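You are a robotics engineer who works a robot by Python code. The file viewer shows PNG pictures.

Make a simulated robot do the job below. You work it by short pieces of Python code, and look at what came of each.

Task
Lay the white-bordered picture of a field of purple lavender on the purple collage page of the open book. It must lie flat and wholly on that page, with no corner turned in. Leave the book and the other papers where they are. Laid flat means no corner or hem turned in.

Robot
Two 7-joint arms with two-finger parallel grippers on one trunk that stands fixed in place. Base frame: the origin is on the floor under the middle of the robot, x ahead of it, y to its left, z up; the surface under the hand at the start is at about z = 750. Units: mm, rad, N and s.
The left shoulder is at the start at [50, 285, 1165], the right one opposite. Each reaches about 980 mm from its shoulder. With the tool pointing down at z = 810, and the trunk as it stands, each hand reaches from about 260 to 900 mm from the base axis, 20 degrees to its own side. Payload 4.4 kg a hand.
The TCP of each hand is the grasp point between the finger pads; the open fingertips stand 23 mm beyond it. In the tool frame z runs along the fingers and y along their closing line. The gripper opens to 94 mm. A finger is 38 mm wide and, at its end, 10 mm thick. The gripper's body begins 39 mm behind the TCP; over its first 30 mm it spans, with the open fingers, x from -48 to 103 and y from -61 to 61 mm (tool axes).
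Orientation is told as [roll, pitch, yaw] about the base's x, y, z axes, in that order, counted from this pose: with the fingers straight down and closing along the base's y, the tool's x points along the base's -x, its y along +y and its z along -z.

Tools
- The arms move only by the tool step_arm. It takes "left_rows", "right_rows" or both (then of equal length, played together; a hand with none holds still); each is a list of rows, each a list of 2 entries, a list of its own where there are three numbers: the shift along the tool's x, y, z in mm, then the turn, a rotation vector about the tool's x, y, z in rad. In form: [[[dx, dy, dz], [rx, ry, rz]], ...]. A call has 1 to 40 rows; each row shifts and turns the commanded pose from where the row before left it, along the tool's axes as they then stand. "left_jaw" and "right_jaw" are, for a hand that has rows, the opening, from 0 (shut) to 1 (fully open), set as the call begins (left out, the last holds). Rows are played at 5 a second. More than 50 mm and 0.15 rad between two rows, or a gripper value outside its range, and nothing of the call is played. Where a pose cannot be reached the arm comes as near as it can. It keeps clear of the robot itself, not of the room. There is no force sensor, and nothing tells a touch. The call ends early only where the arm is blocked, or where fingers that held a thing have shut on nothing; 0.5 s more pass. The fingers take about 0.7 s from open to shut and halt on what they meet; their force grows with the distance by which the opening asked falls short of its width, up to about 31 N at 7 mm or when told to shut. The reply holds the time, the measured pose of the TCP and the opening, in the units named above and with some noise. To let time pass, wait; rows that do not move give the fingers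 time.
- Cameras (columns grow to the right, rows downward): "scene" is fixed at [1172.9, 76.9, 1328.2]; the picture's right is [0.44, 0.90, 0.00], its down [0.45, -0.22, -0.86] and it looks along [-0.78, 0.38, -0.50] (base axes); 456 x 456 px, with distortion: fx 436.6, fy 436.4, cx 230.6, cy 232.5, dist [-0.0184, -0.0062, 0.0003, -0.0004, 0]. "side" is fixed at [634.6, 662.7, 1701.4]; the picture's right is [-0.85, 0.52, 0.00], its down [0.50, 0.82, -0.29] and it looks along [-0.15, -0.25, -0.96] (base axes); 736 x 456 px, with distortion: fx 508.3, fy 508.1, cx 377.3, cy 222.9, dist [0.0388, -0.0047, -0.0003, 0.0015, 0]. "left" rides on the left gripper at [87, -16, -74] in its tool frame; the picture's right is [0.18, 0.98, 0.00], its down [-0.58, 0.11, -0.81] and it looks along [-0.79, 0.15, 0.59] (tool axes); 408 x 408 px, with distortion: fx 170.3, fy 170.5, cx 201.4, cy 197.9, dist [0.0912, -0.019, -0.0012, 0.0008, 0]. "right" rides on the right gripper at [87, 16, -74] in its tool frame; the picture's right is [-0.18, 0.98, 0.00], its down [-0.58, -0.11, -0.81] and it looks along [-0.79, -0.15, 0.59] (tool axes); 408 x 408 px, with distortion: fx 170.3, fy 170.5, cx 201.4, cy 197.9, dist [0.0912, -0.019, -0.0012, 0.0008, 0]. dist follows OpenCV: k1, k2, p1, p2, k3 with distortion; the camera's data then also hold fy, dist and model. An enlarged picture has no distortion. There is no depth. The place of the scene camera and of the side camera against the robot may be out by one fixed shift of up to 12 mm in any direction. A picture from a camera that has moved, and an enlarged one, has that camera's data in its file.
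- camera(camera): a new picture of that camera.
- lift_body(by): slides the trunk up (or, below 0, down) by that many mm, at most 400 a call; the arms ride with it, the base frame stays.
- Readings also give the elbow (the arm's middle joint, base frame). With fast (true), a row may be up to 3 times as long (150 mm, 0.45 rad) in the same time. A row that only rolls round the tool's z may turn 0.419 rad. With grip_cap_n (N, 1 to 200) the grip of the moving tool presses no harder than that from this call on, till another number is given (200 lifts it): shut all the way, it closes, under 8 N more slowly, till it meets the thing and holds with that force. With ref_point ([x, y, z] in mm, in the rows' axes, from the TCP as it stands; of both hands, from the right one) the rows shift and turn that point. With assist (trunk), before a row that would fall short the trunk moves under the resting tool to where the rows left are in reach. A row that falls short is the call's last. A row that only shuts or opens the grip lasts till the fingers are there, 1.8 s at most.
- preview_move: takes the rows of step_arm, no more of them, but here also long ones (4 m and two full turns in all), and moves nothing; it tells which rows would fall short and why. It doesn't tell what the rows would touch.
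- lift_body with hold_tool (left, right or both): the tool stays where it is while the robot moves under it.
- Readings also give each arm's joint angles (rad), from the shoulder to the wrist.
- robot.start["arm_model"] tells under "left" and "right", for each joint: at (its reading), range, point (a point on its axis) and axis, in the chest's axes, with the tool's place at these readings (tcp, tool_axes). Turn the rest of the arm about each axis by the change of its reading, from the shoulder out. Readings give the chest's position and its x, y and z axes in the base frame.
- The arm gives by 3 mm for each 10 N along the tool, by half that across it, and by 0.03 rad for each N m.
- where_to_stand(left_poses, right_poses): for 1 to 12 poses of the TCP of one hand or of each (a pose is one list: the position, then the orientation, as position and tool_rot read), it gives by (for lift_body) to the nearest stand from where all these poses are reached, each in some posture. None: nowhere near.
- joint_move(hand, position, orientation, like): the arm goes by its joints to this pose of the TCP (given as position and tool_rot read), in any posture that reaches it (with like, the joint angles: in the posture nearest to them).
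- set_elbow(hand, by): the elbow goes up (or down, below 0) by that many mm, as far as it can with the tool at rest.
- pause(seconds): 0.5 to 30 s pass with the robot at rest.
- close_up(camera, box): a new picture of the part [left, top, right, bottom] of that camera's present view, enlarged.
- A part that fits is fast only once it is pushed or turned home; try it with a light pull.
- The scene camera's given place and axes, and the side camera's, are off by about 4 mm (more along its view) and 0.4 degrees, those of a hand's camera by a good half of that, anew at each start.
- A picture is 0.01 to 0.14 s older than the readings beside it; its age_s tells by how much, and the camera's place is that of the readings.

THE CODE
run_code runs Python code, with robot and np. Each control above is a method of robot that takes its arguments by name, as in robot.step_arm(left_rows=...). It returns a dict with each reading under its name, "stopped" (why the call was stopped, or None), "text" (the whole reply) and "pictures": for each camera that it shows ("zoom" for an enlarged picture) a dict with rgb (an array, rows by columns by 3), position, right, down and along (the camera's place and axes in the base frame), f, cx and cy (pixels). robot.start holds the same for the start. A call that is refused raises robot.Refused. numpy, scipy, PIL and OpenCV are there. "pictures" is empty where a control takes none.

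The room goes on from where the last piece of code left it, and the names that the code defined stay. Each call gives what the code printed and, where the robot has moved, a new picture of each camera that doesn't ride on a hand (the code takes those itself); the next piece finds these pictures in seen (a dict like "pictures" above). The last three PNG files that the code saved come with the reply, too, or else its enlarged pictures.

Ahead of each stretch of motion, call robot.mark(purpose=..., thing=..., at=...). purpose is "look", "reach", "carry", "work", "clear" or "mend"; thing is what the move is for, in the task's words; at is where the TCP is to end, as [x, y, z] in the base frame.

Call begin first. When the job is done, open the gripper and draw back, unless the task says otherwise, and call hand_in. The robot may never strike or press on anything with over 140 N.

Request:
begin()

```text
The code runs in /workdir/runs/start0.
t: 0.0
left_position: [315.0, 487.7, 1091.9]
left_tool_rot: [0.0, 0.0, 0.001]
left_width: 94.1
left_joint angles: [0.478, 2.143, -0.485, 2.37, 1.977, -1.262, 0.464]
left_elbow: [-33.3, 643.1, 1367.3]
right_position: [583.7, 83.6, 1019.4]
right_tool_rot: [0.0, 0.001, -0.001]
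right_width: 94.0
right_joint angles: [1.555, 0.082, -1.506, 1.415, -1.597, 1.63, -1.808]
right_elbow: [471.7, -301.3, 1158.4]
trunk travel left (down, up): [-244.0, 319.0]
chest position: [-0.4, 1.1, 1165.1]
chest axes: [[1.0, 0.0004, 0.0], [-0.0004, 1.0, 0.0], [0.0, 0.0, 1.0]]
at 0 s; pictures: scene, side
```

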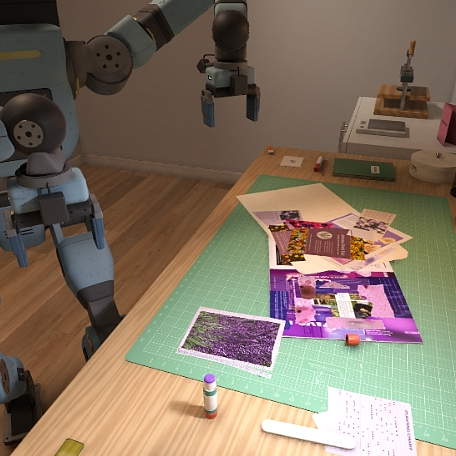

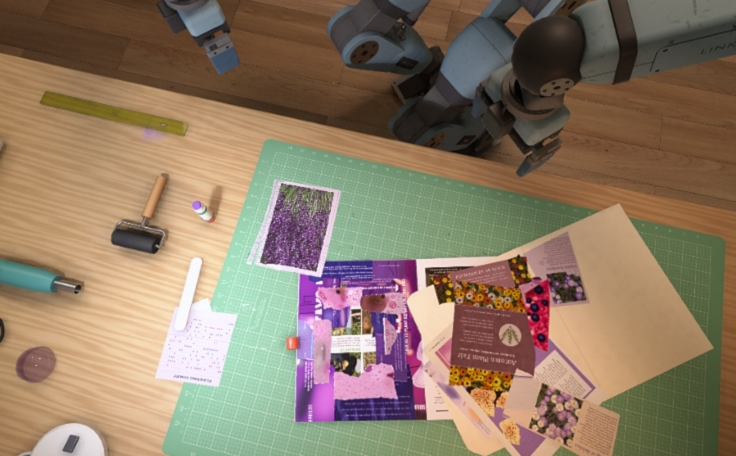

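```python
from PIL import Image
print(robot.start.keys())
for k,v in robot.start['pictures'].items():
    print(k,{a:b for a,b in v.items() if a!='rgb'})
print(robot.start['arm_model'])
z1=robot.close_up(camera='side',box=[230,160,370,300])
z2=robot.close_up(camera='scene',box=[160,280,300,400])
z3=robot.close_up(camera='side',box=[270,240,470,440])
for z in (z1,z2,z3):
    print({a:b for a,b in z['pictures']['zoom'].items() if a!='rgb'}, z['pictures']['zoom']['rgb'].shape)
```

```text
dict_keys(['stopped', 'text', 't', 'left_position', 'left_tool_rot', 'left_width', 'left_joint angles', 'left_elbow', 'right_position', 'right_tool_rot', 'right_width', 'right_joint angles', 'right_elbow', 'trunk travel left (down, up)', 'chest position', 'chest axes', 'pictures', 'arm_model'])
scene {'position': array([1172.9,   76.9, 1328.2]), 'right': array([0.4429, 0.8966, 0.    ]), 'down': array([ 0.4498, -0.2222, -0.865 ]), 'along': array([-0.7756,  0.3831, -0.5017]), 'f': 436.6, 'cx': 230.6, 'cy': 232.5, 'fy': 436.4, 'dist': array([-0.0184, -0.0062,  0.0003, -0.0004,  0.    ]), 'model': 'radial', 'age_s': 0.107}
right {'position': array([ 496.6,  101.1, 1092.8]), 'right': array([ 0.1848,  0.9827, -0.001 ]), 'down': array([ 0.5812, -0.1084,  0.8065]), 'along': array([ 0.7924, -0.1496, -0.5912]), 'f': 170.3, 'cx': 201.4, 'cy': 197.9, 'fy': 170.5, 'dist': array([ 0.0912, -0.019 , -0.0012,  0.0008,  0.    ]), 'model': 'radial', 'age_s': 0.052}
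left {'position': array([ 228.4,  469.6, 1164.9]), 'right': array([-1.846e-01,  9.828e-01, -6.000e-04]), 'down': array([0.5808, 0.1095, 0.8067]), 'along': array([ 0.7929,  0.1486, -0.591 ]), 'f': 170.3, 'cx': 201.4, 'cy': 197.9, 'fy': 170.5, 'dist': array([ 0.0912, -0.019 , -0.0012,  0.0008,  0.    ]), 'model': 'radial', 'age_s': 0.046}
side {'position': array([ 634.6,  662.7, 1701.4]), 'right': array([-0.8523,  0.523 ,  0.    ]), 'down': array([ 0.5006,  0.8157, -0.2901]), 'along': array([-0.1517, -0.2472, -0.957 ]), 'f': 508.3, 'cx': 377.3, 'cy': 222.9, 'fy': 508.1, 'dist': array([ 0.0388, -0.0047, -0.0003,  0.0015,  0.    ]), 'model': 'radial', 'age_s': 0.047}
{'left': {'at': [0.4777, 2.14309, -0.48538, 2.37033, 1.97763, -1.26187, 0.46461], 'range': [[-1.15192, 2.96706], [-0.40143, 2.56563], [-2.56563, 2.56563], [0.03491, 2.51327], [-2.86234, 2.86234], [-2.00713, 2.00713], [-3.00197, 3.00197]], 'point': [[50.0, 209.4, 0.0], [50.0, 285.0, 0.0], [18.6, 390.9, 60.6], [-35.3, 643.1, 203.2], [84.1, 603.9, 171.8], [315.8, 487.8, 89.0], [315.8, 487.8, 34.0]], 'axis': [[0.0, -1.0, 0.0], [0.8881, 0.0, 0.4597], [0.249, -0.8406, -0.481], [-0.0725, 0.479, -0.8748], [-0.8518, 0.4266, 0.3042], [-0.4479, -0.8941, -0.0001], [0.0, -0.0001, 1.0]], 'slides': [False, False, False, False, False, False, False], 'tcp': [315.8, 487.8, -73.0], 'tool_axes': [[-1.0, -0.0002, 0.0], [-0.0002, 1.0, 0.0001], [0.0, 0.0001, -1.0]]}, 'right': {'at': [1.55439, 0.08273, -1.50709, 1.41599, -1.59663, 1.62996, -1.80868], 'range': [[-1.15192, 2.96706], [-0.40143, 2.56563], [-2.56563, 2.56563], [0.03491, 2.51327], [-2.86234, 2.86234], [-2.00713, 2.00713], [-3.00197, 3.00197]], 'point': [[50.0, -209.4, 0.0], [50.0, -285.0, 0.0], [175.6, -295.4, -2.1], [470.2, -299.8, -5.6], [519.8, -180.3, 1.4], [584.0, 83.5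, 17.5], [584.0, 83.5, -37.5]], 'axis': [[0.0, -1.0, 0.0], [-0.0164, 0.0, -0.9999], [0.9965, -0.0826, -0.0163], [0.0111, -0.0635, 0.9979], [0.236, 0.9699, 0.0591], [-0.9716, 0.2365, 0.0], [0.0, -0.0001, -1.0]], 'slides': [False, False, False, False, False, False, False], 'tcp': [584.0, 83.5, -144.5], 'tool_axes': [[-1.0, 0.0008, 0.0], [0.0008, 1.0, -0.0001], [0.0, -0.0001, -1.0]]}}
{'position': array([ 634.6,  662.7, 1701.4]), 'right': array([-0.8523,  0.523 ,  0.    ]), 'down': array([ 0.5006,  0.8157, -0.2901]), 'along': array([-0.1517, -0.2472, -0.957 ]), 'f': 1650.6, 'cx': 618.5, 'cy': 204.0, 'age_s': 0.047} (454, 736, 3)
{'position': array([1172.9,   76.9, 1328.2]), 'right': array([0.4429, 0.8966, 0.    ]), 'down': array([ 0.4498, -0.2222, -0.865 ]), 'along': array([-0.7756,  0.3831, -0.5017]), 'f': 1417.2, 'cx': 229.7, 'cy': -122.0, 'age_s': 0.107} (456, 456, 3)
{'position': array([ 634.6,  662.7, 1701.4]), 'right': array([-0.8523,  0.523 ,  0.    ]), 'down': array([ 0.5006,  0.8157, -0.2901]), 'along': array([-0.1517, -0.2472, -0.957 ]), 'f': 1162.4, 'cx': 384.7, 'cy': -39.1, 'age_s': 0.047} (454, 736, 3)
at 0 s; pictures: 002_zoom.png, 003_zoom.png, 004_zoom.png
```

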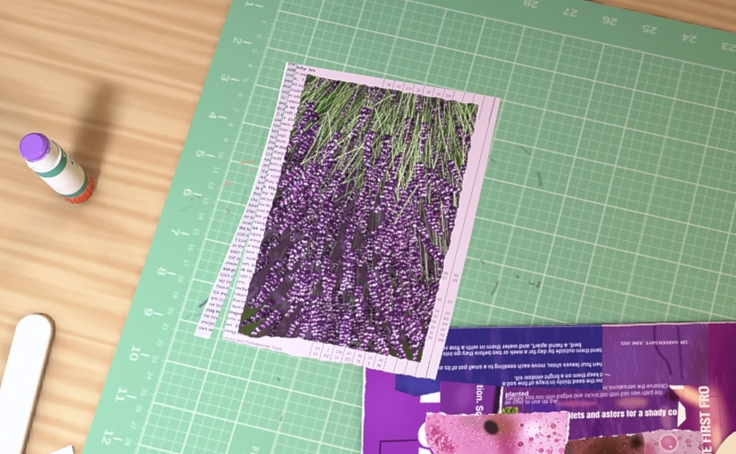

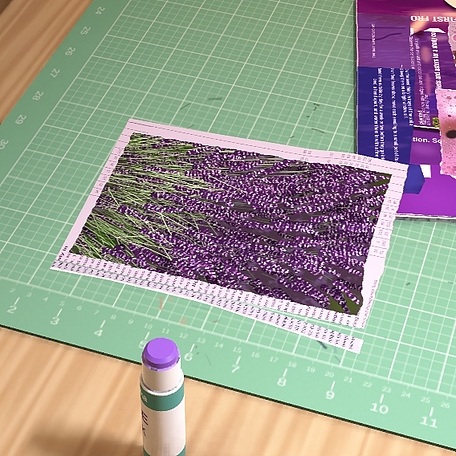

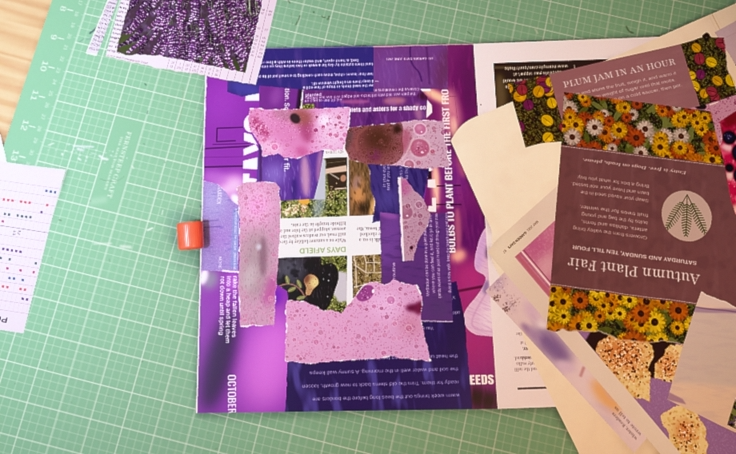

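```python
def zoom(cam,box,name=None):
    z=robot.close_up(camera=cam,box=box)['pictures']['zoom']
    if name: Image.fromarray(z['rgb']).save(name)
    return z
za=zoom('scene',[225,310,301,386],'a.png')
zb=zoom('scene',[170,295,246,371],'b.png')
zc=zoom('side',[235,210,357,286],'c.png')
for n in 'ab':
    im=Image.open(n+'.png'); im.resize((912,912),Image.LANCZOS).save(n+'.png')
im=Image.open('c.png'); im.resize((im.width*2,im.height*2),Image.LANCZOS).save('c.png')
```

```text
at 0 s; pictures: a.png, b.png, c.png
```

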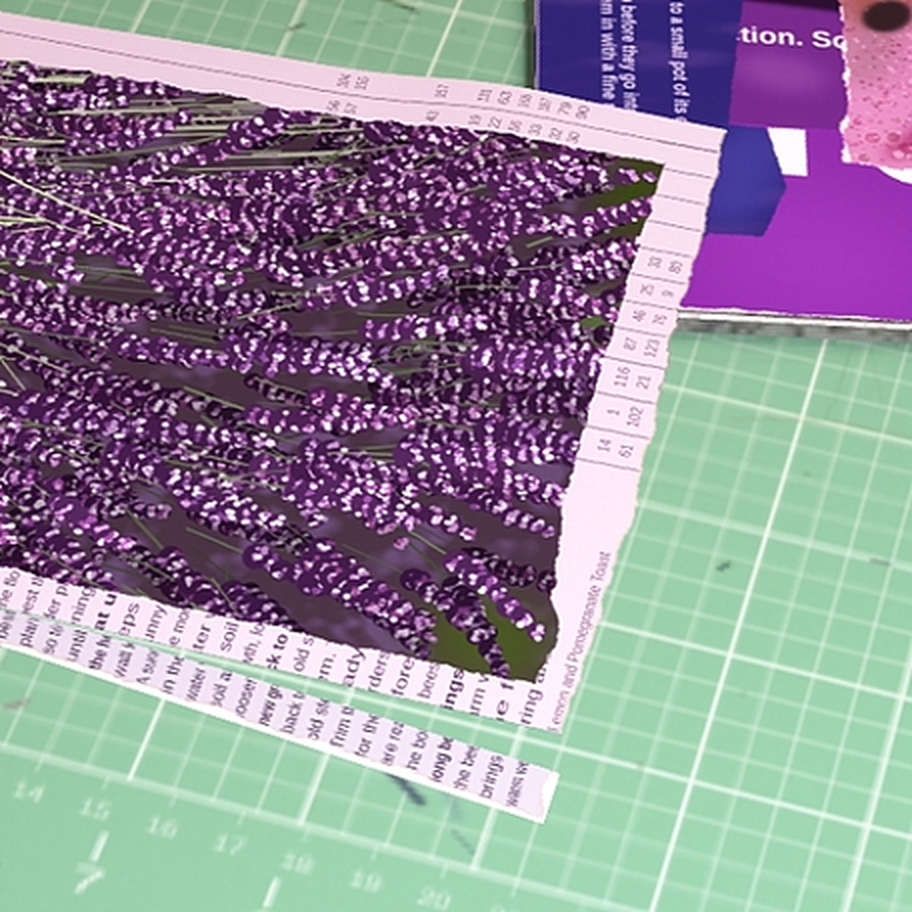

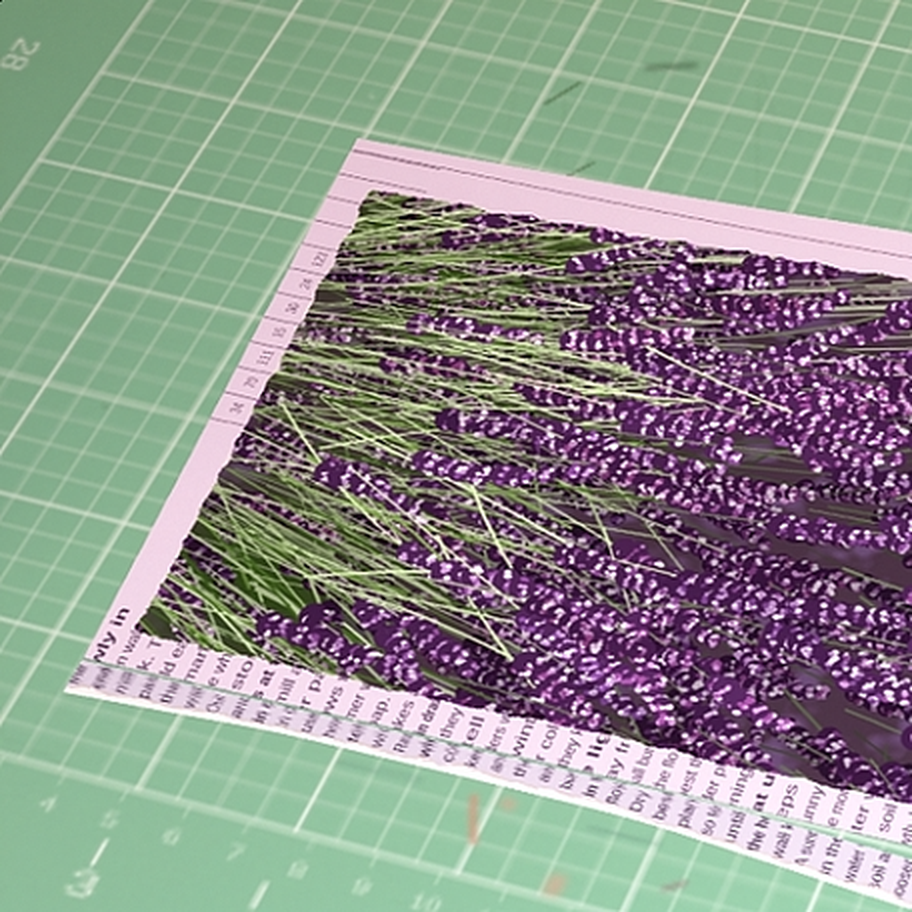

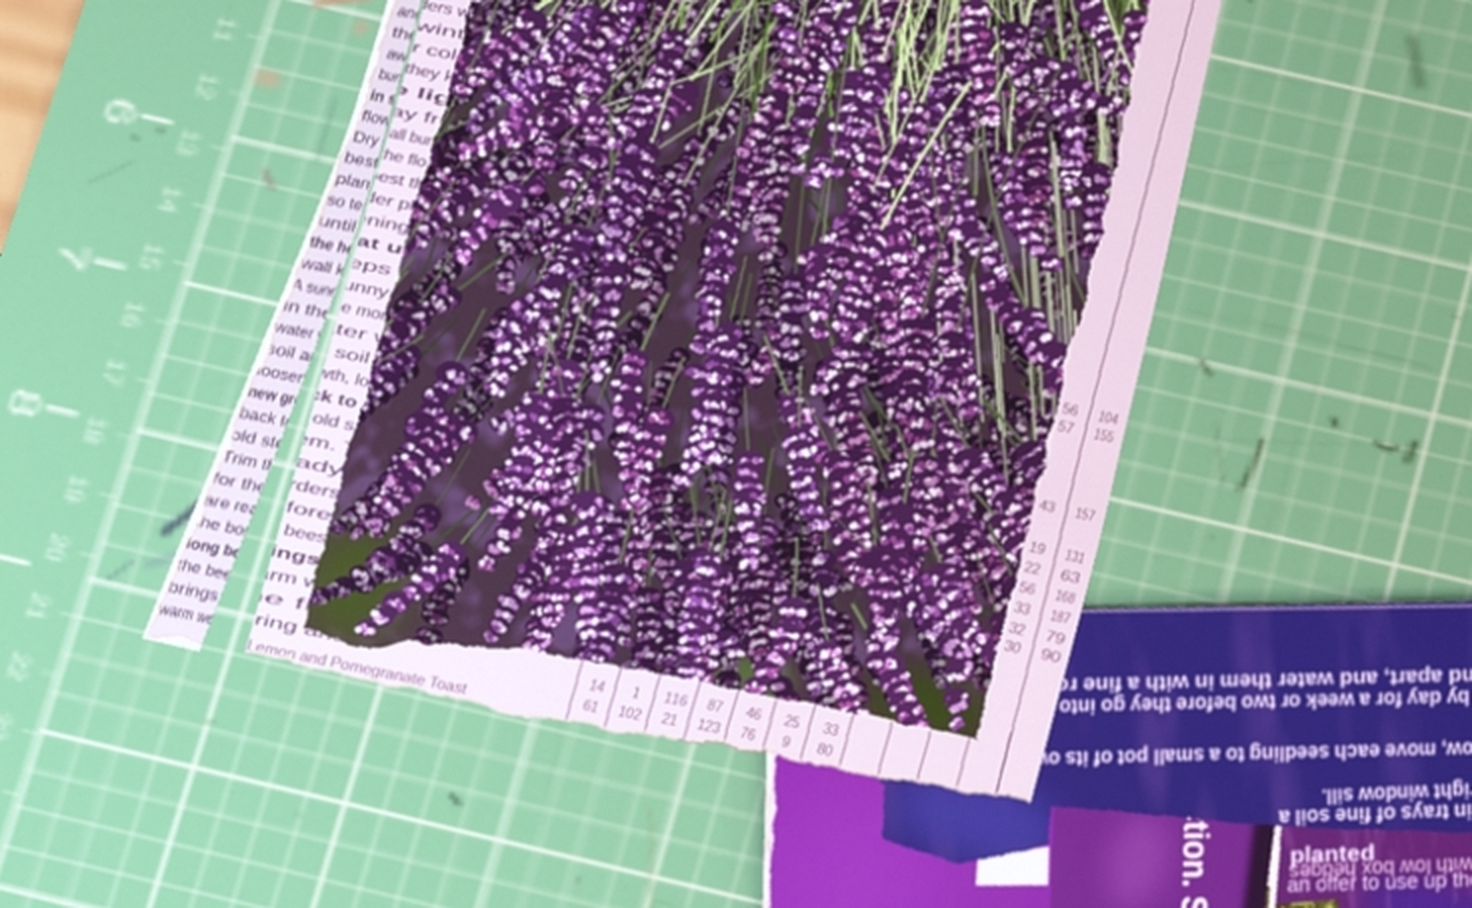

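```python
import cv2
def ray(p,u,v):
    if 'dist' in p and p['dist'] is not None:
        K=np.array([[p['f'],0,p['cx']],[0,p.get('fy',p['f']),p['cy']],[0,0,1]])
        x,y=cv2.undistortPoints(np.array([[[u,v]]],float),K,np.array(p['dist']))[0,0]
    else:
        x=(u-p['cx'])/p['f']; y=(v-p['cy'])/p['f']
    d=x*np.array(p['right'])+y*np.array(p['down'])+np.array(p['along'])
    return np.array(p['position'],float),d/np.linalg.norm(d)
def onz(p,u,v,z):
    o,d=ray(p,u,v); return o+d*(z-o[2])/d[2]
def tri(*rs):
    A=np.zeros((3,3));b=np.zeros(3)
    for o,d in rs:
        M=np.eye(3)-np.outer(d,d);A+=M;b+=M@o
    x=np.linalg.solve(A,b)
    return x,[float(np.linalg.norm(np.cross(x-o,d))) for o,d in rs]
def proj(p,X):
    X=np.atleast_2d(np.array(X,float))-p['position']
    c=np.stack([X@p['right'],X@p['down'],X@p['along']],1)
    x=c[:,0]/c[:,2];y=c[:,1]/c[:,2]
    if 'dist' in p and p['dist'] is not None:
        k1,k2,p1,p2,k3=p['dist'];r2=x*x+y*y;g=1+k1*r2+k2*r2**2+k3*r2**3
        x,y=x*g+2*p1*x*y+p2*(r2+2*x*x),y*g+p1*(r2+2*y*y)+2*p2*x*y
    return np.stack([p['f']*x+p['cx'],p.get('fy',p['f'])*y+p['cy']],1)
np.set_printoptions(precision=2,suppress=True)
Z1=z1['pictures']['zoom'];Z2=z2['pictures']['zoom'];Z3=z3['pictures']['zoom']
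pairs={'A(near,-y)':((287,63),(55,259)),'B(near,+y)':((501,97),(129,118)),'C(far,+y, book)':((436,379),(408,166)),'D(far,-y)':((222,338),(364,328)),'strip far':((195,335),(359,353))}
for k,(a,b) in pairs.items():
    print(k,tri(ray(Z1,*a),ray(Z2,*b)), onz(Z1,*a,752),onz(Z2,*b,752))
h=lambda a:((a[0]+.5)/2-.5,(a[1]+.5)/2-.5)
print('C',tri(ray(za,*h((726,130))),ray(zc,*h((1032,801)))))
print('D',tri(ray(za,*h((562,733))),ray(zc,*h((245,656)))))
print('s',tri(ray(za,*h((545,824))),ray(zc,*h((143,637)))))
print('blue',tri(ray(za,*h((767,232))),ray(zc,*h((883,838)))))
print('white',tri(ray(za,*h((807,174))),ray(zc,*h((976,885)))))
print('spot',tri(ray(za,*h((724,566))),ray(zc,*h((456,798)))))
for uv in [(197,412),(497,408),(474,44),(266,47)]:
    print(onz(Z3,*uv,757))
r=robot.camera(camera='right')['pictures']['right'];l=robot.camera(camera='left')['pictures']['left']
Image.fromarray(np.hstack([l['rgb'],r['rgb']])).resize((1632,816),Image.LANCZOS).save('a.png')
zd=zoom('scene',[255,230,435,370],'b.png')
Image.open('b.png').resize((912,912),Image.LANCZOS).save('b.png')
```

```text
A(near,-y) (array([614.26, 239.45, 755.19]), [5.591858513189436, 5.5918585131892495]) [610.88 233.01 752.  ] [616.3  243.93 752.  ]
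B(near,+y) (array([513.06, 325.34, 748.34]), [6.171270872146959, 6.171270872147044]) [509.65 321.36 752.  ] [523.17 327.37 752.  ]
C(far,+y, book) (array([634.11, 456.78, 752.28]), [5.448079597040731, 5.448079597040659]) [630.38 452.64 752.  ] [638.39 460.26 752.  ]
D(far,-y) (array([728.99, 369.37, 750.46]), [5.2908601543990095, 5.290860154399021]) [725.3  365.83 752.  ] [734.42 371.92 752.  ]
strip far (array([741.64, 359.04, 749.58]), [5.094681709574428, 5.094681709574448]) [737.97 355.94 752.  ] [747.51 361.08 752.  ]
C (array([634.55, 456.94, 753.27]), [5.3115125039221915, 5.311512503922196])
D (array([729.51, 369.71, 749.79]), [4.700798760419867, 4.700798760419857])
s (array([742.26, 358.79, 749.83]), [5.146669943248721, 5.146669943248728])
blue (array([657.59, 449.82, 753.13]), [5.428694881994361, 5.428694881994302])
white (array([648.62, 463.63, 752.41]), [5.166429772257675, 5.166429772257806])
spot (array([712.02, 407.7 , 749.3 ]), [5.1193921275512295, 5.119392127551182])
[793.71 649.37 757.  ]
[597.93 766.17 757.  ]
[459.4  519.06 757.  ]
[607.97 430.88 757.  ]
at 0 s; pictures: a.png, b.png
```

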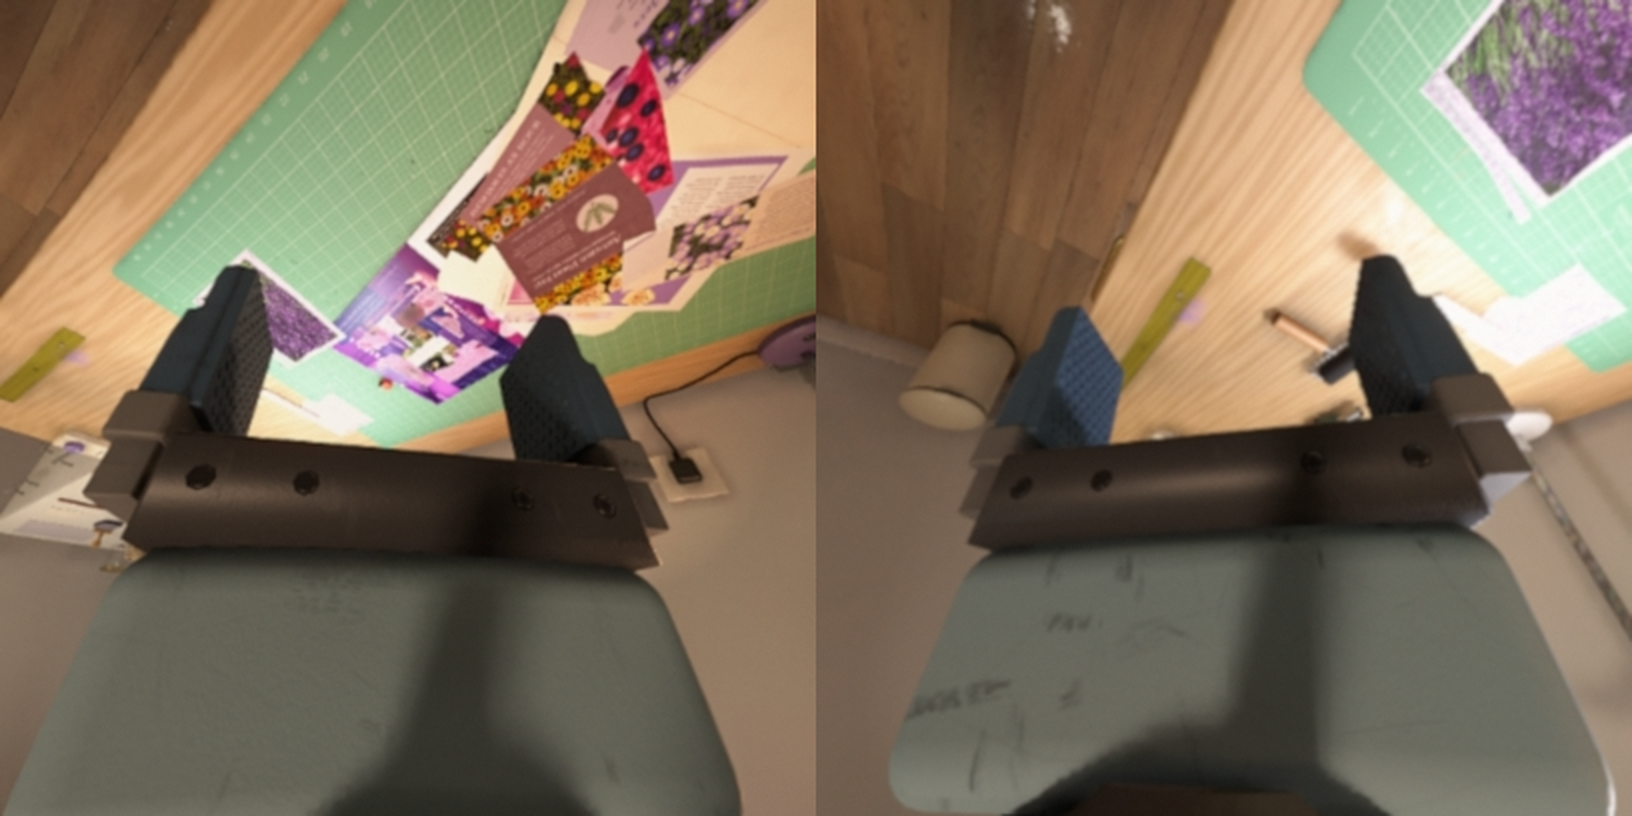

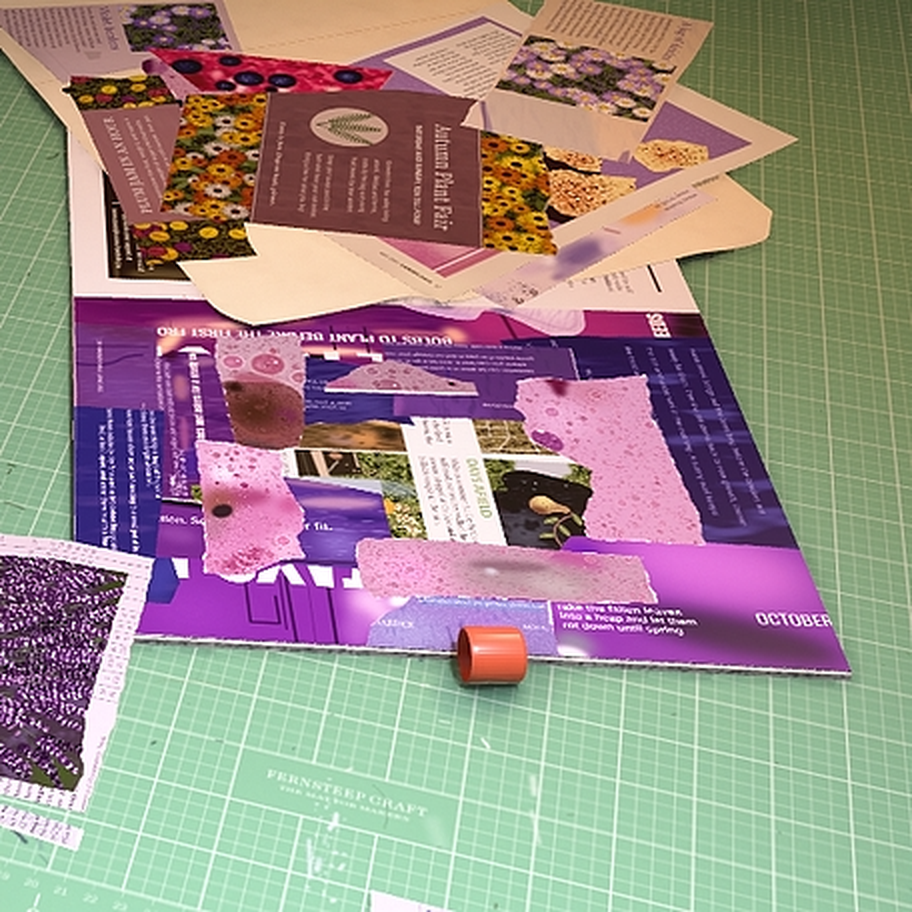

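```python
S=robot.start['pictures']
zf=zoom('scene',[190,60,270,140]);zg=zoom('scene',[0,170,120,290]);zh=zoom('side',[480,110,602,186]);zi=zoom('side',[160,10,282,86])
def draw(p,pts,s=2,col=(255,0,0)):
    im=cv2.resize(p['rgb'],None,fx=s,fy=s,interpolation=cv2.INTER_CUBIC).copy()
    for u,v in proj(p,pts):
        cv2.drawMarker(im,(int(round((u+.5)*s-.5)),int(round((v+.5)*s-.5))),col,cv2.MARKER_CROSS,10,1)
    return im
L=np.array(robot.start['left_position']);R_=np.array(robot.start['right_position'])
tips=lambda P:[P+[dx,sy*47,-23] for dx in(-10,0,10) for sy in(-1,1)]
Image.fromarray(np.hstack([draw(zf,tips(L)),draw(zg,tips(R_))])).save('a.png')
Image.fromarray(np.vstack([draw(zh,tips(L),1.5),draw(zi,tips(R_),1.5)])).save('b.png')
zl=zoom('left',[110,100,280,230]);
Image.fromarray(draw(zl,[[634,457,753],[729,370,750],[797,653,753]],3)).save('c.png')
```

```text
at 0 s; pictures: a.png, b.png, c.png
```

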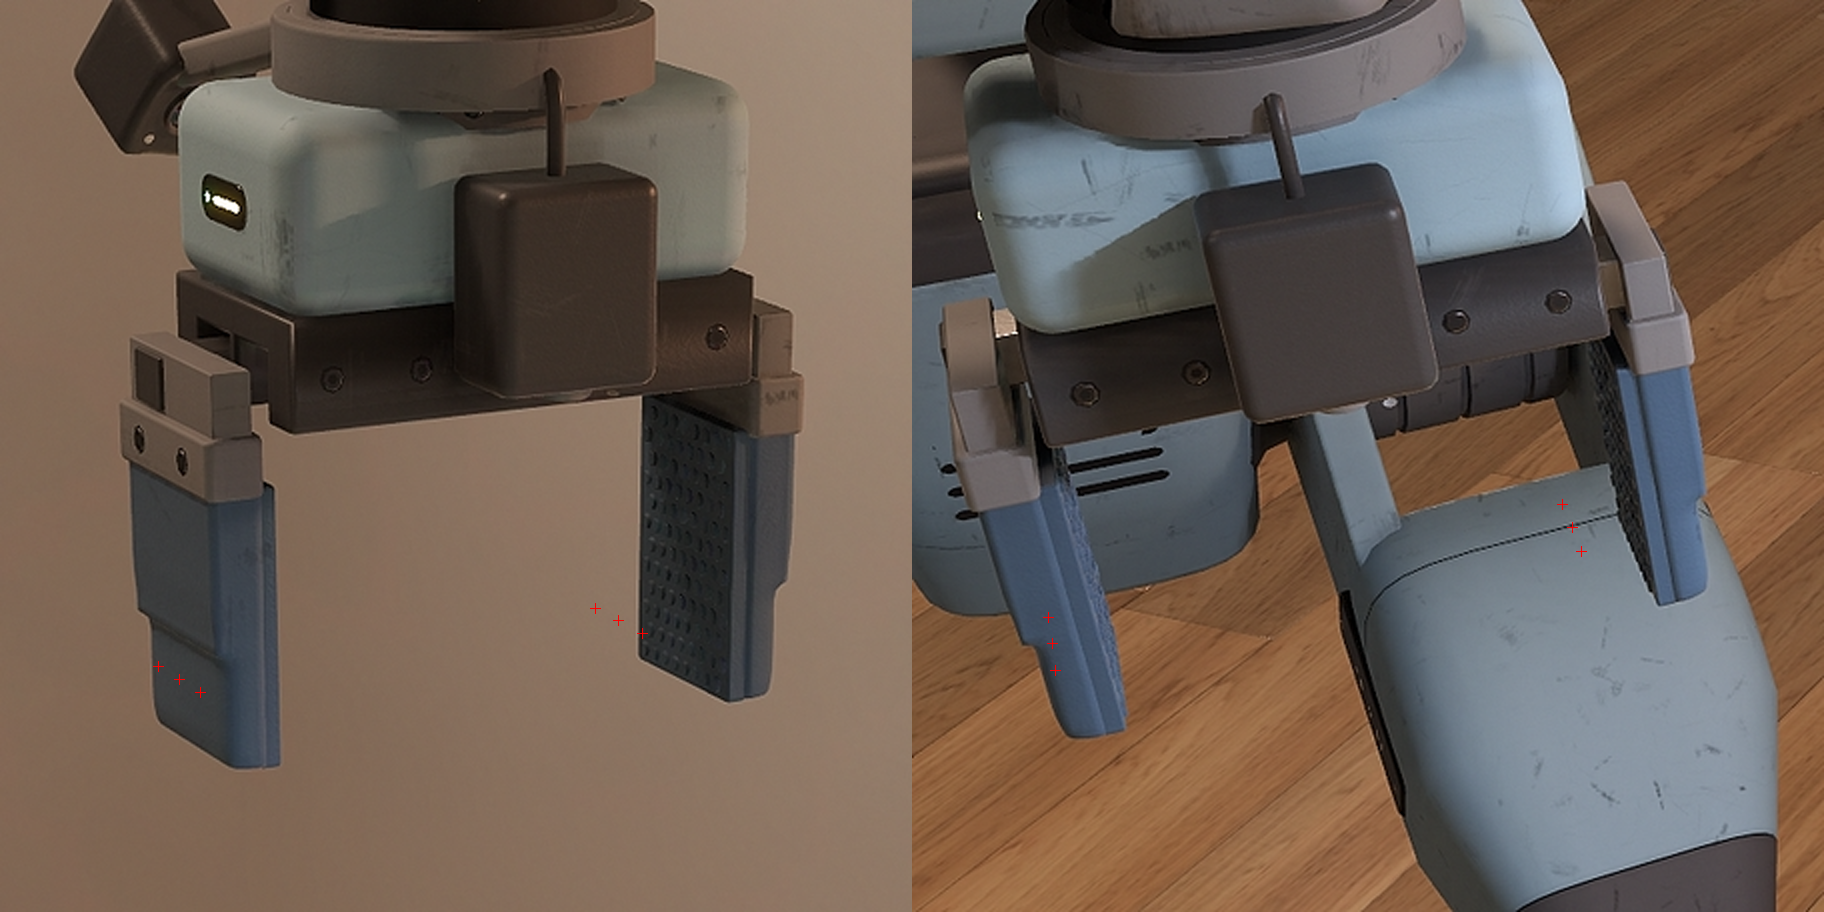

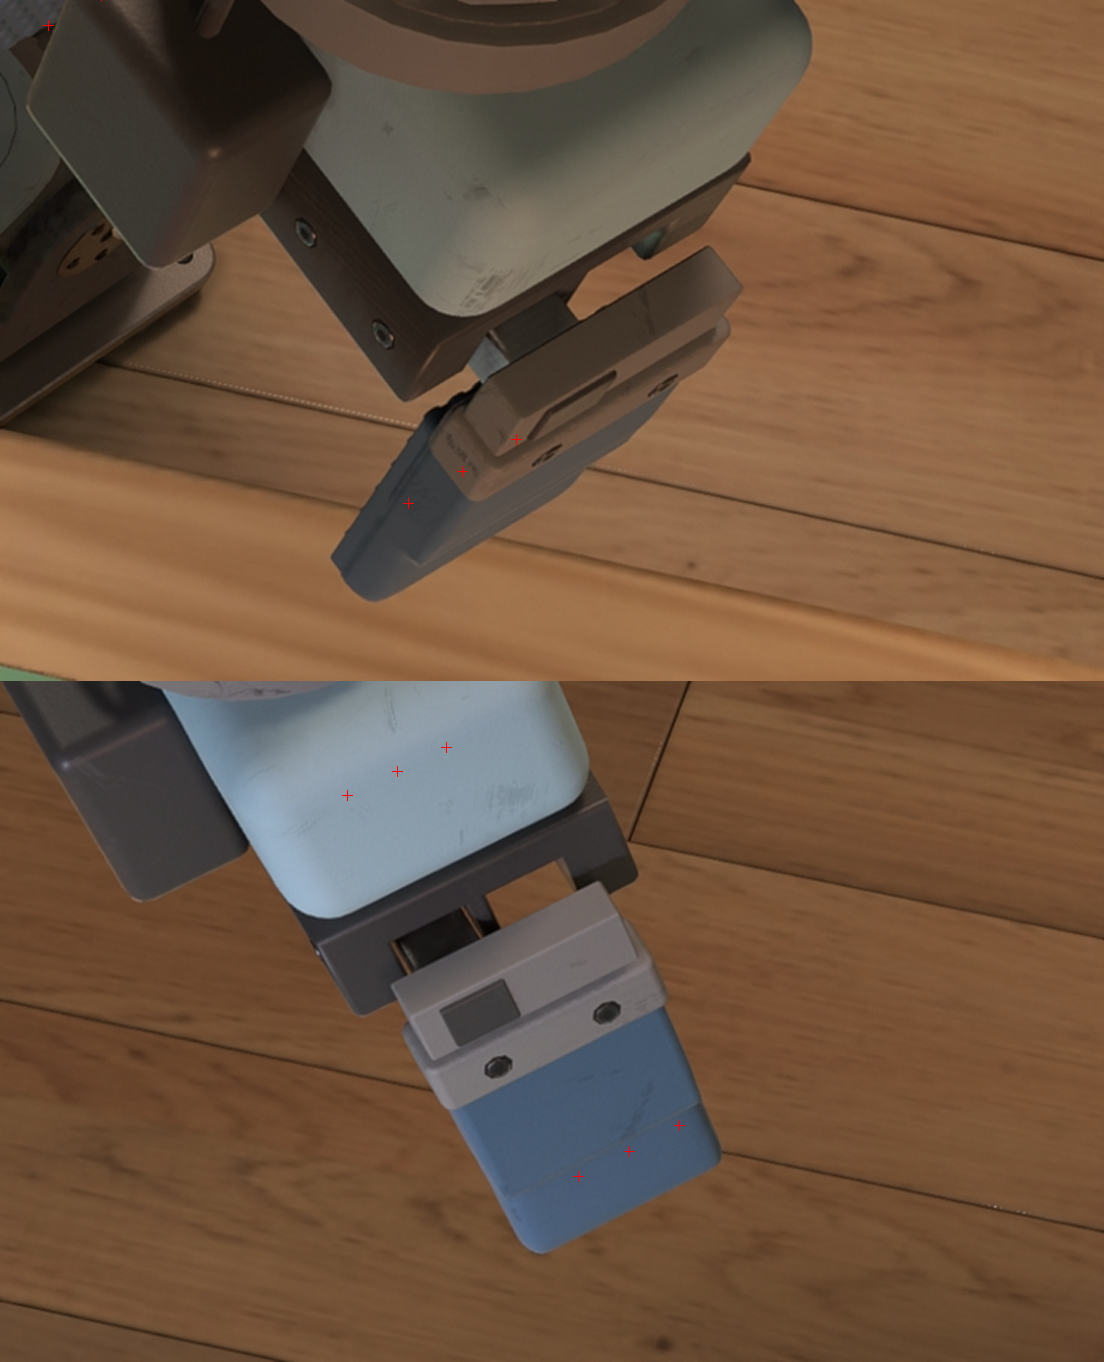

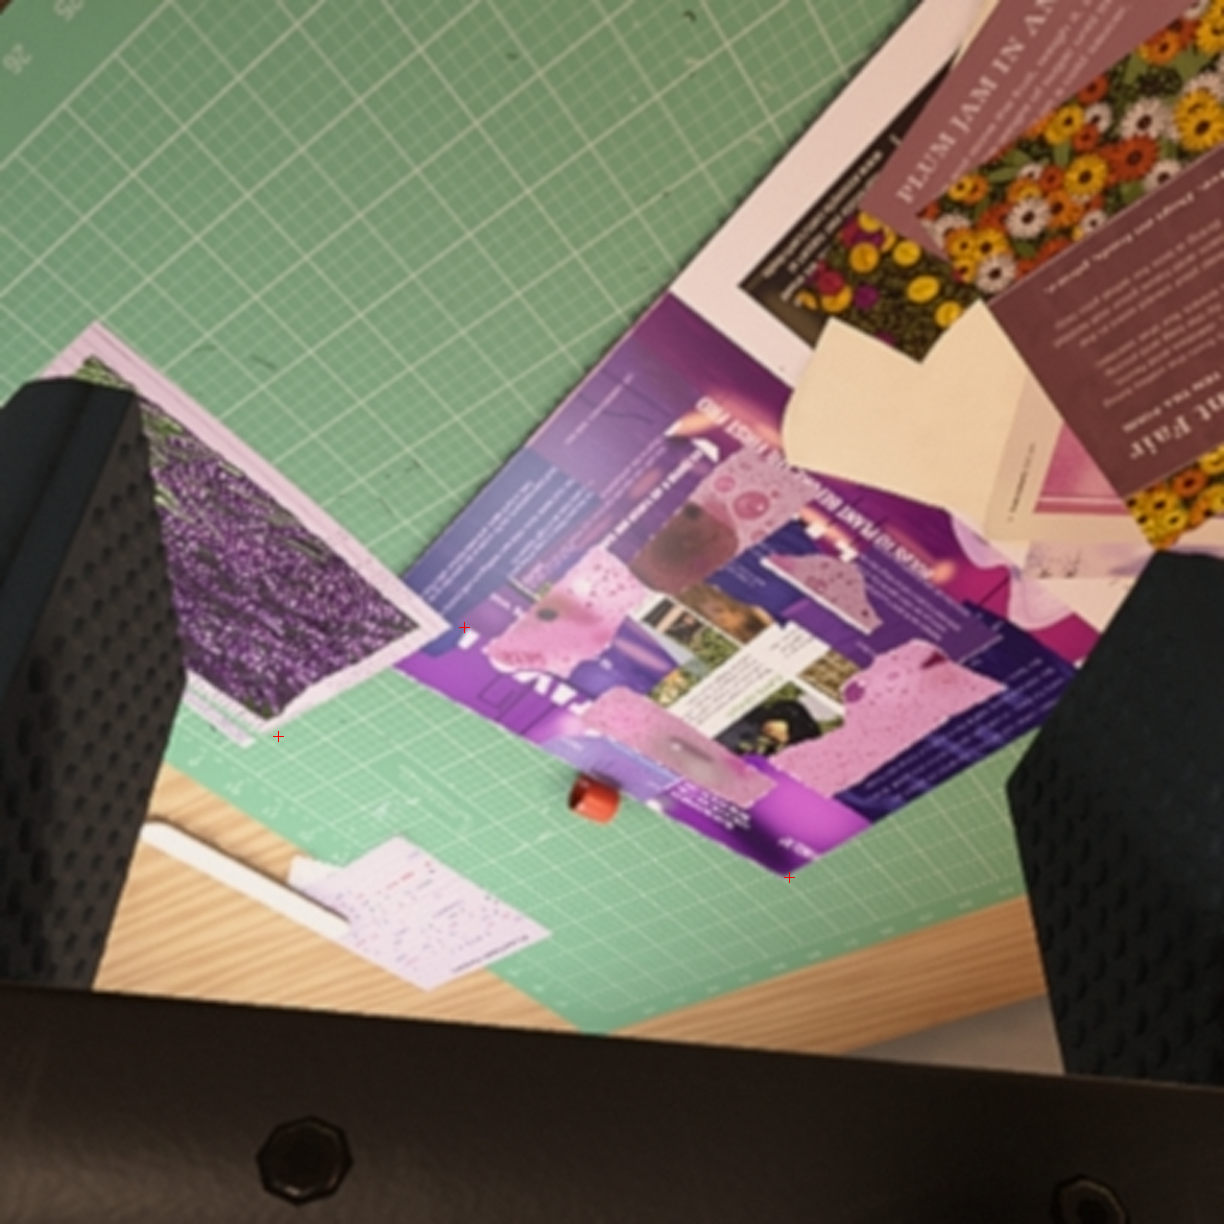

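```python
from scipy.optimize import least_squares
from scipy.spatial.transform import Rotation as Rot
def corr(p,c):
    q=dict(p);Rm=Rot.from_rotvec(c[3:6]).as_matrix()
    q['position']=np.array(p['position'])+c[:3]
    for k in('right','down','along'): q[k]=Rm@np.array(p[k])
    return q
hs=lambda a,s:((a[0]+.5)/s-.5,(a[1]+.5)/s-.5)
known=[('scene',zf,hs((279,767),2),L+[19,-47,-23]),('scene',zf,hs((639,657),2),L+[-19,47,-23]),('scene',zf,hs((729,701),2),L+[19,47,-23]),
('scene',zg,hs((214,730),2),R_+[19,-47,-23]),('scene',zg,hs((745,605),2),R_+[19,47,-23]),
('side',zh,hs((331,557),1.5),L+[19,47,-23]),('side',zi,hs((535,575),1.5),R_+[19,57,-23]),('side',zi,hs((724,482),1.5),R_+[-19,57,-23])]
feat={'B':[('side',Z1,(501,97)),('scene',zb,hs((358,138),2)),('left',zl,hs((95,322),3))],
'C':[('side',zc,h((1032,801))),('scene',za,h((726,130))),('left',zl,hs((451,626),3))],
'D':[('side',zc,h((245,656))),('scene',za,h((562,733))),('left',zl,hs((269,733),3)),('right',r,h((1544-816,208)))],
's':[('side',zc,h((143,637))),('scene',za,h((545,824))),('left',zl,hs((247,748),3)),('right',r,h((1521-816,223)))],
'A':[('side',Z1,(287,63)),('scene',zb,h((86,657)))],
'P1':[('side',Z3,(197,412)),('scene',zd,h((851,673))),('left',zl,hs((786,876),3))],
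'P3':[('side',Z3,(474,44)),('scene',zd,h((75,297))),('left',zl,hs((670,291),3))],
'spot':[('scene',za,h((724,566))),('side',zc,h((456,798)))]}
cams=['scene','side','left','right'];fk=list(feat)
X0=np.array([tri(*[ray(p,*uv) for _,p,uv in feat[k]])[0] for k in fk])
def res(x):
    sh=x[:3];C={c:x[3+6*i:9+6*i].copy() for i,c in enumerate(cams)};X=x[27:].reshape(-1,3)
    out=list(sh/7)
    for c in cams:
        s=1 if c in('scene','side') else .55
        out+=list(C[c][:3]/(3*s))+list(C[c][3:]/(0.005*s))
        if s==1:C[c][:3]+=sh
    for c,p,uv,P in known:
        d=np.linalg.norm(P-p['position']);out+=list((proj(corr(p,C[c]),P)[0]-uv)/p['f']*d/0.8)
    for k,P in zip(fk,X):
        for c,p,uv in feat[k]:
            d=np.linalg.norm(P-p['position']);out+=list((proj(corr(p,C[c]),P)[0]-uv)/p['f']*d/(0.5 if c!='right' else 2))
    return np.array(out)
sol=least_squares(res,np.r_[np.zeros(27),X0.ravel()],x_scale=np.r_[[1]*3,([1]*3+[.002]*3)*4,[1]*X0.size])
x=sol.x;print(sol.cost,x[:3]);CC={c:x[3+6*i:9+6*i].copy() for i,c in enumerate(cams)}
for c in('scene','side'):CC[c][:3]+=x[:3]
for c in cams:print(c,CC[c][:3],np.degrees(CC[c][3:]))
for k,P in zip(fk,x[27:].reshape(-1,3)):print(k,P)
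print(res(x)[27:])
```

```text
19.03733362686848 [-3.35 -4.54  0.92]
scene [-1.38 -7.29  0.98] [0.04 0.67 0.26]
side [-5.95 -2.62  1.03] [ 0.14 -0.06  0.02]
left [-2.36  1.79 -0.75] [ 0.05  0.1  -0.21]
right [0.19 0.94 0.86] [ 0.08 -0.04  0.03]
B [505.09 321.18 752.94]
C [625.93 452.88 757.24]
D [720.84 366.43 751.64]
s [733.76 355.25 751.75]
A [606.19 235.36 757.96]
P1 [789.27 649.28 755.02]
P3 [454.79 518.25 756.64]
spot [703.44 404.18 752.06]
[ 1.93 -0.72 -0.55 -0.11 -0.24  0.33  0.42  0.05 -1.    0.89  0.79 -0.06
 -0.21  0.4   0.64 -0.77 -0.48  0.05 -0.42 -0.29  0.44 -0.19 -0.39 -0.86
 -0.56  0.36  1.43  0.36  1.05 -0.18  1.04  0.48 -1.08  0.54 -0.13 -0.44
  0.18  0.4  -0.25  0.06 -0.32 -0.18  0.59  0.82 -0.01  0.05 -0.05 -0.02
  0.18  0.64 -0.15 -0.23 -0.69 -0.18 -1.18  0.09 -0.03 -0.57  0.53 -0.62
 -0.04 -0.01 -0.01  0.04]
at 0 s; pictures: none, as the robot has not moved
```

```python
def ortho(p,x0,x1,y0,y1,z,s):
    # image: columns = -y (left is +y), rows = -x (top is +x)
    xs=np.arange(x1,x0,-1/s);ys=np.arange(y1,y0,-1/s)
    Y,X=np.meshgrid(ys,xs);P=np.stack([X.ravel(),Y.ravel(),np.full(X.size,float(z))],1)
    uv=proj(p,P).astype(np.float32).reshape(*X.shape,2)
    fr=((P-p['position'])@p['along']).reshape(X.shape)>0
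    H,W=p['rgb'].shape[:2]
    m=fr&(uv[...,0]>2)&(uv[...,0]<W-3)&(uv[...,1]>2)&(uv[...,1]<H-3)
    im=cv2.remap(p['rgb'],uv[...,0],uv[...,1],cv2.INTER_CUBIC);im[~m]=0
    return im,m
def mosaic(ps,*a):
    out=None
    for p in ps:
        im,m=ortho(p,*a)
        if out is None: out=im.copy()
        out[m]=im[m]
    return out
def grid(im,x0,x1,y0,y1,s,step=50):
    im=im.copy()
    for X in range(int(np.ceil(x0/step))*step,int(x1)+1,step):
        v=int((x1-X)*s);cv2.line(im,(0,v),(im.shape[1],v),(255,255,0),1);cv2.putText(im,str(X),(2,v-2),0,.5,(0,0,0),1)
    for Y in range(int(np.ceil(y0/step))*step,int(y1)+1,step):
        u=int((y1-Y)*s);cv2.line(im,(u,0),(u,im.shape[0]),(255,255,0),1);cv2.putText(im,str(Y),(u+2,14),0,.5,(0,0,0),1)
    return im
side_boxes=[[l_,t,l_+150,t+93] for l_ in(215,330) for t in(160,240,300,355)]
scene_boxes=[[l_,t,l_+100,t+100] for l_ in(165,250,335) for t in(240,300)]
side0=[zoom('side',b) for b in side_boxes];scene0=[zoom('scene',b) for b in scene_boxes]
ext=(430,830,200,800)
m1=mosaic([corr(p,CC['side']) for p in [S['side']]+side0],*ext,756,2.2)
m2=mosaic([corr(p,CC['scene']) for p in [S['scene']]+scene0],*ext,756,2.2)
Image.fromarray(grid(m1,*ext,2.2)).save('a.png');Image.fromarray(grid(m2,*ext,2.2)).save('b.png')
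ze=zoom('scene',[300,300,376,376]);Image.fromarray(ze['rgb']).resize((912,912),Image.LANCZOS).save('c.png')
```

```text
at 0 s; pictures: a.png, b.png, c.png
```

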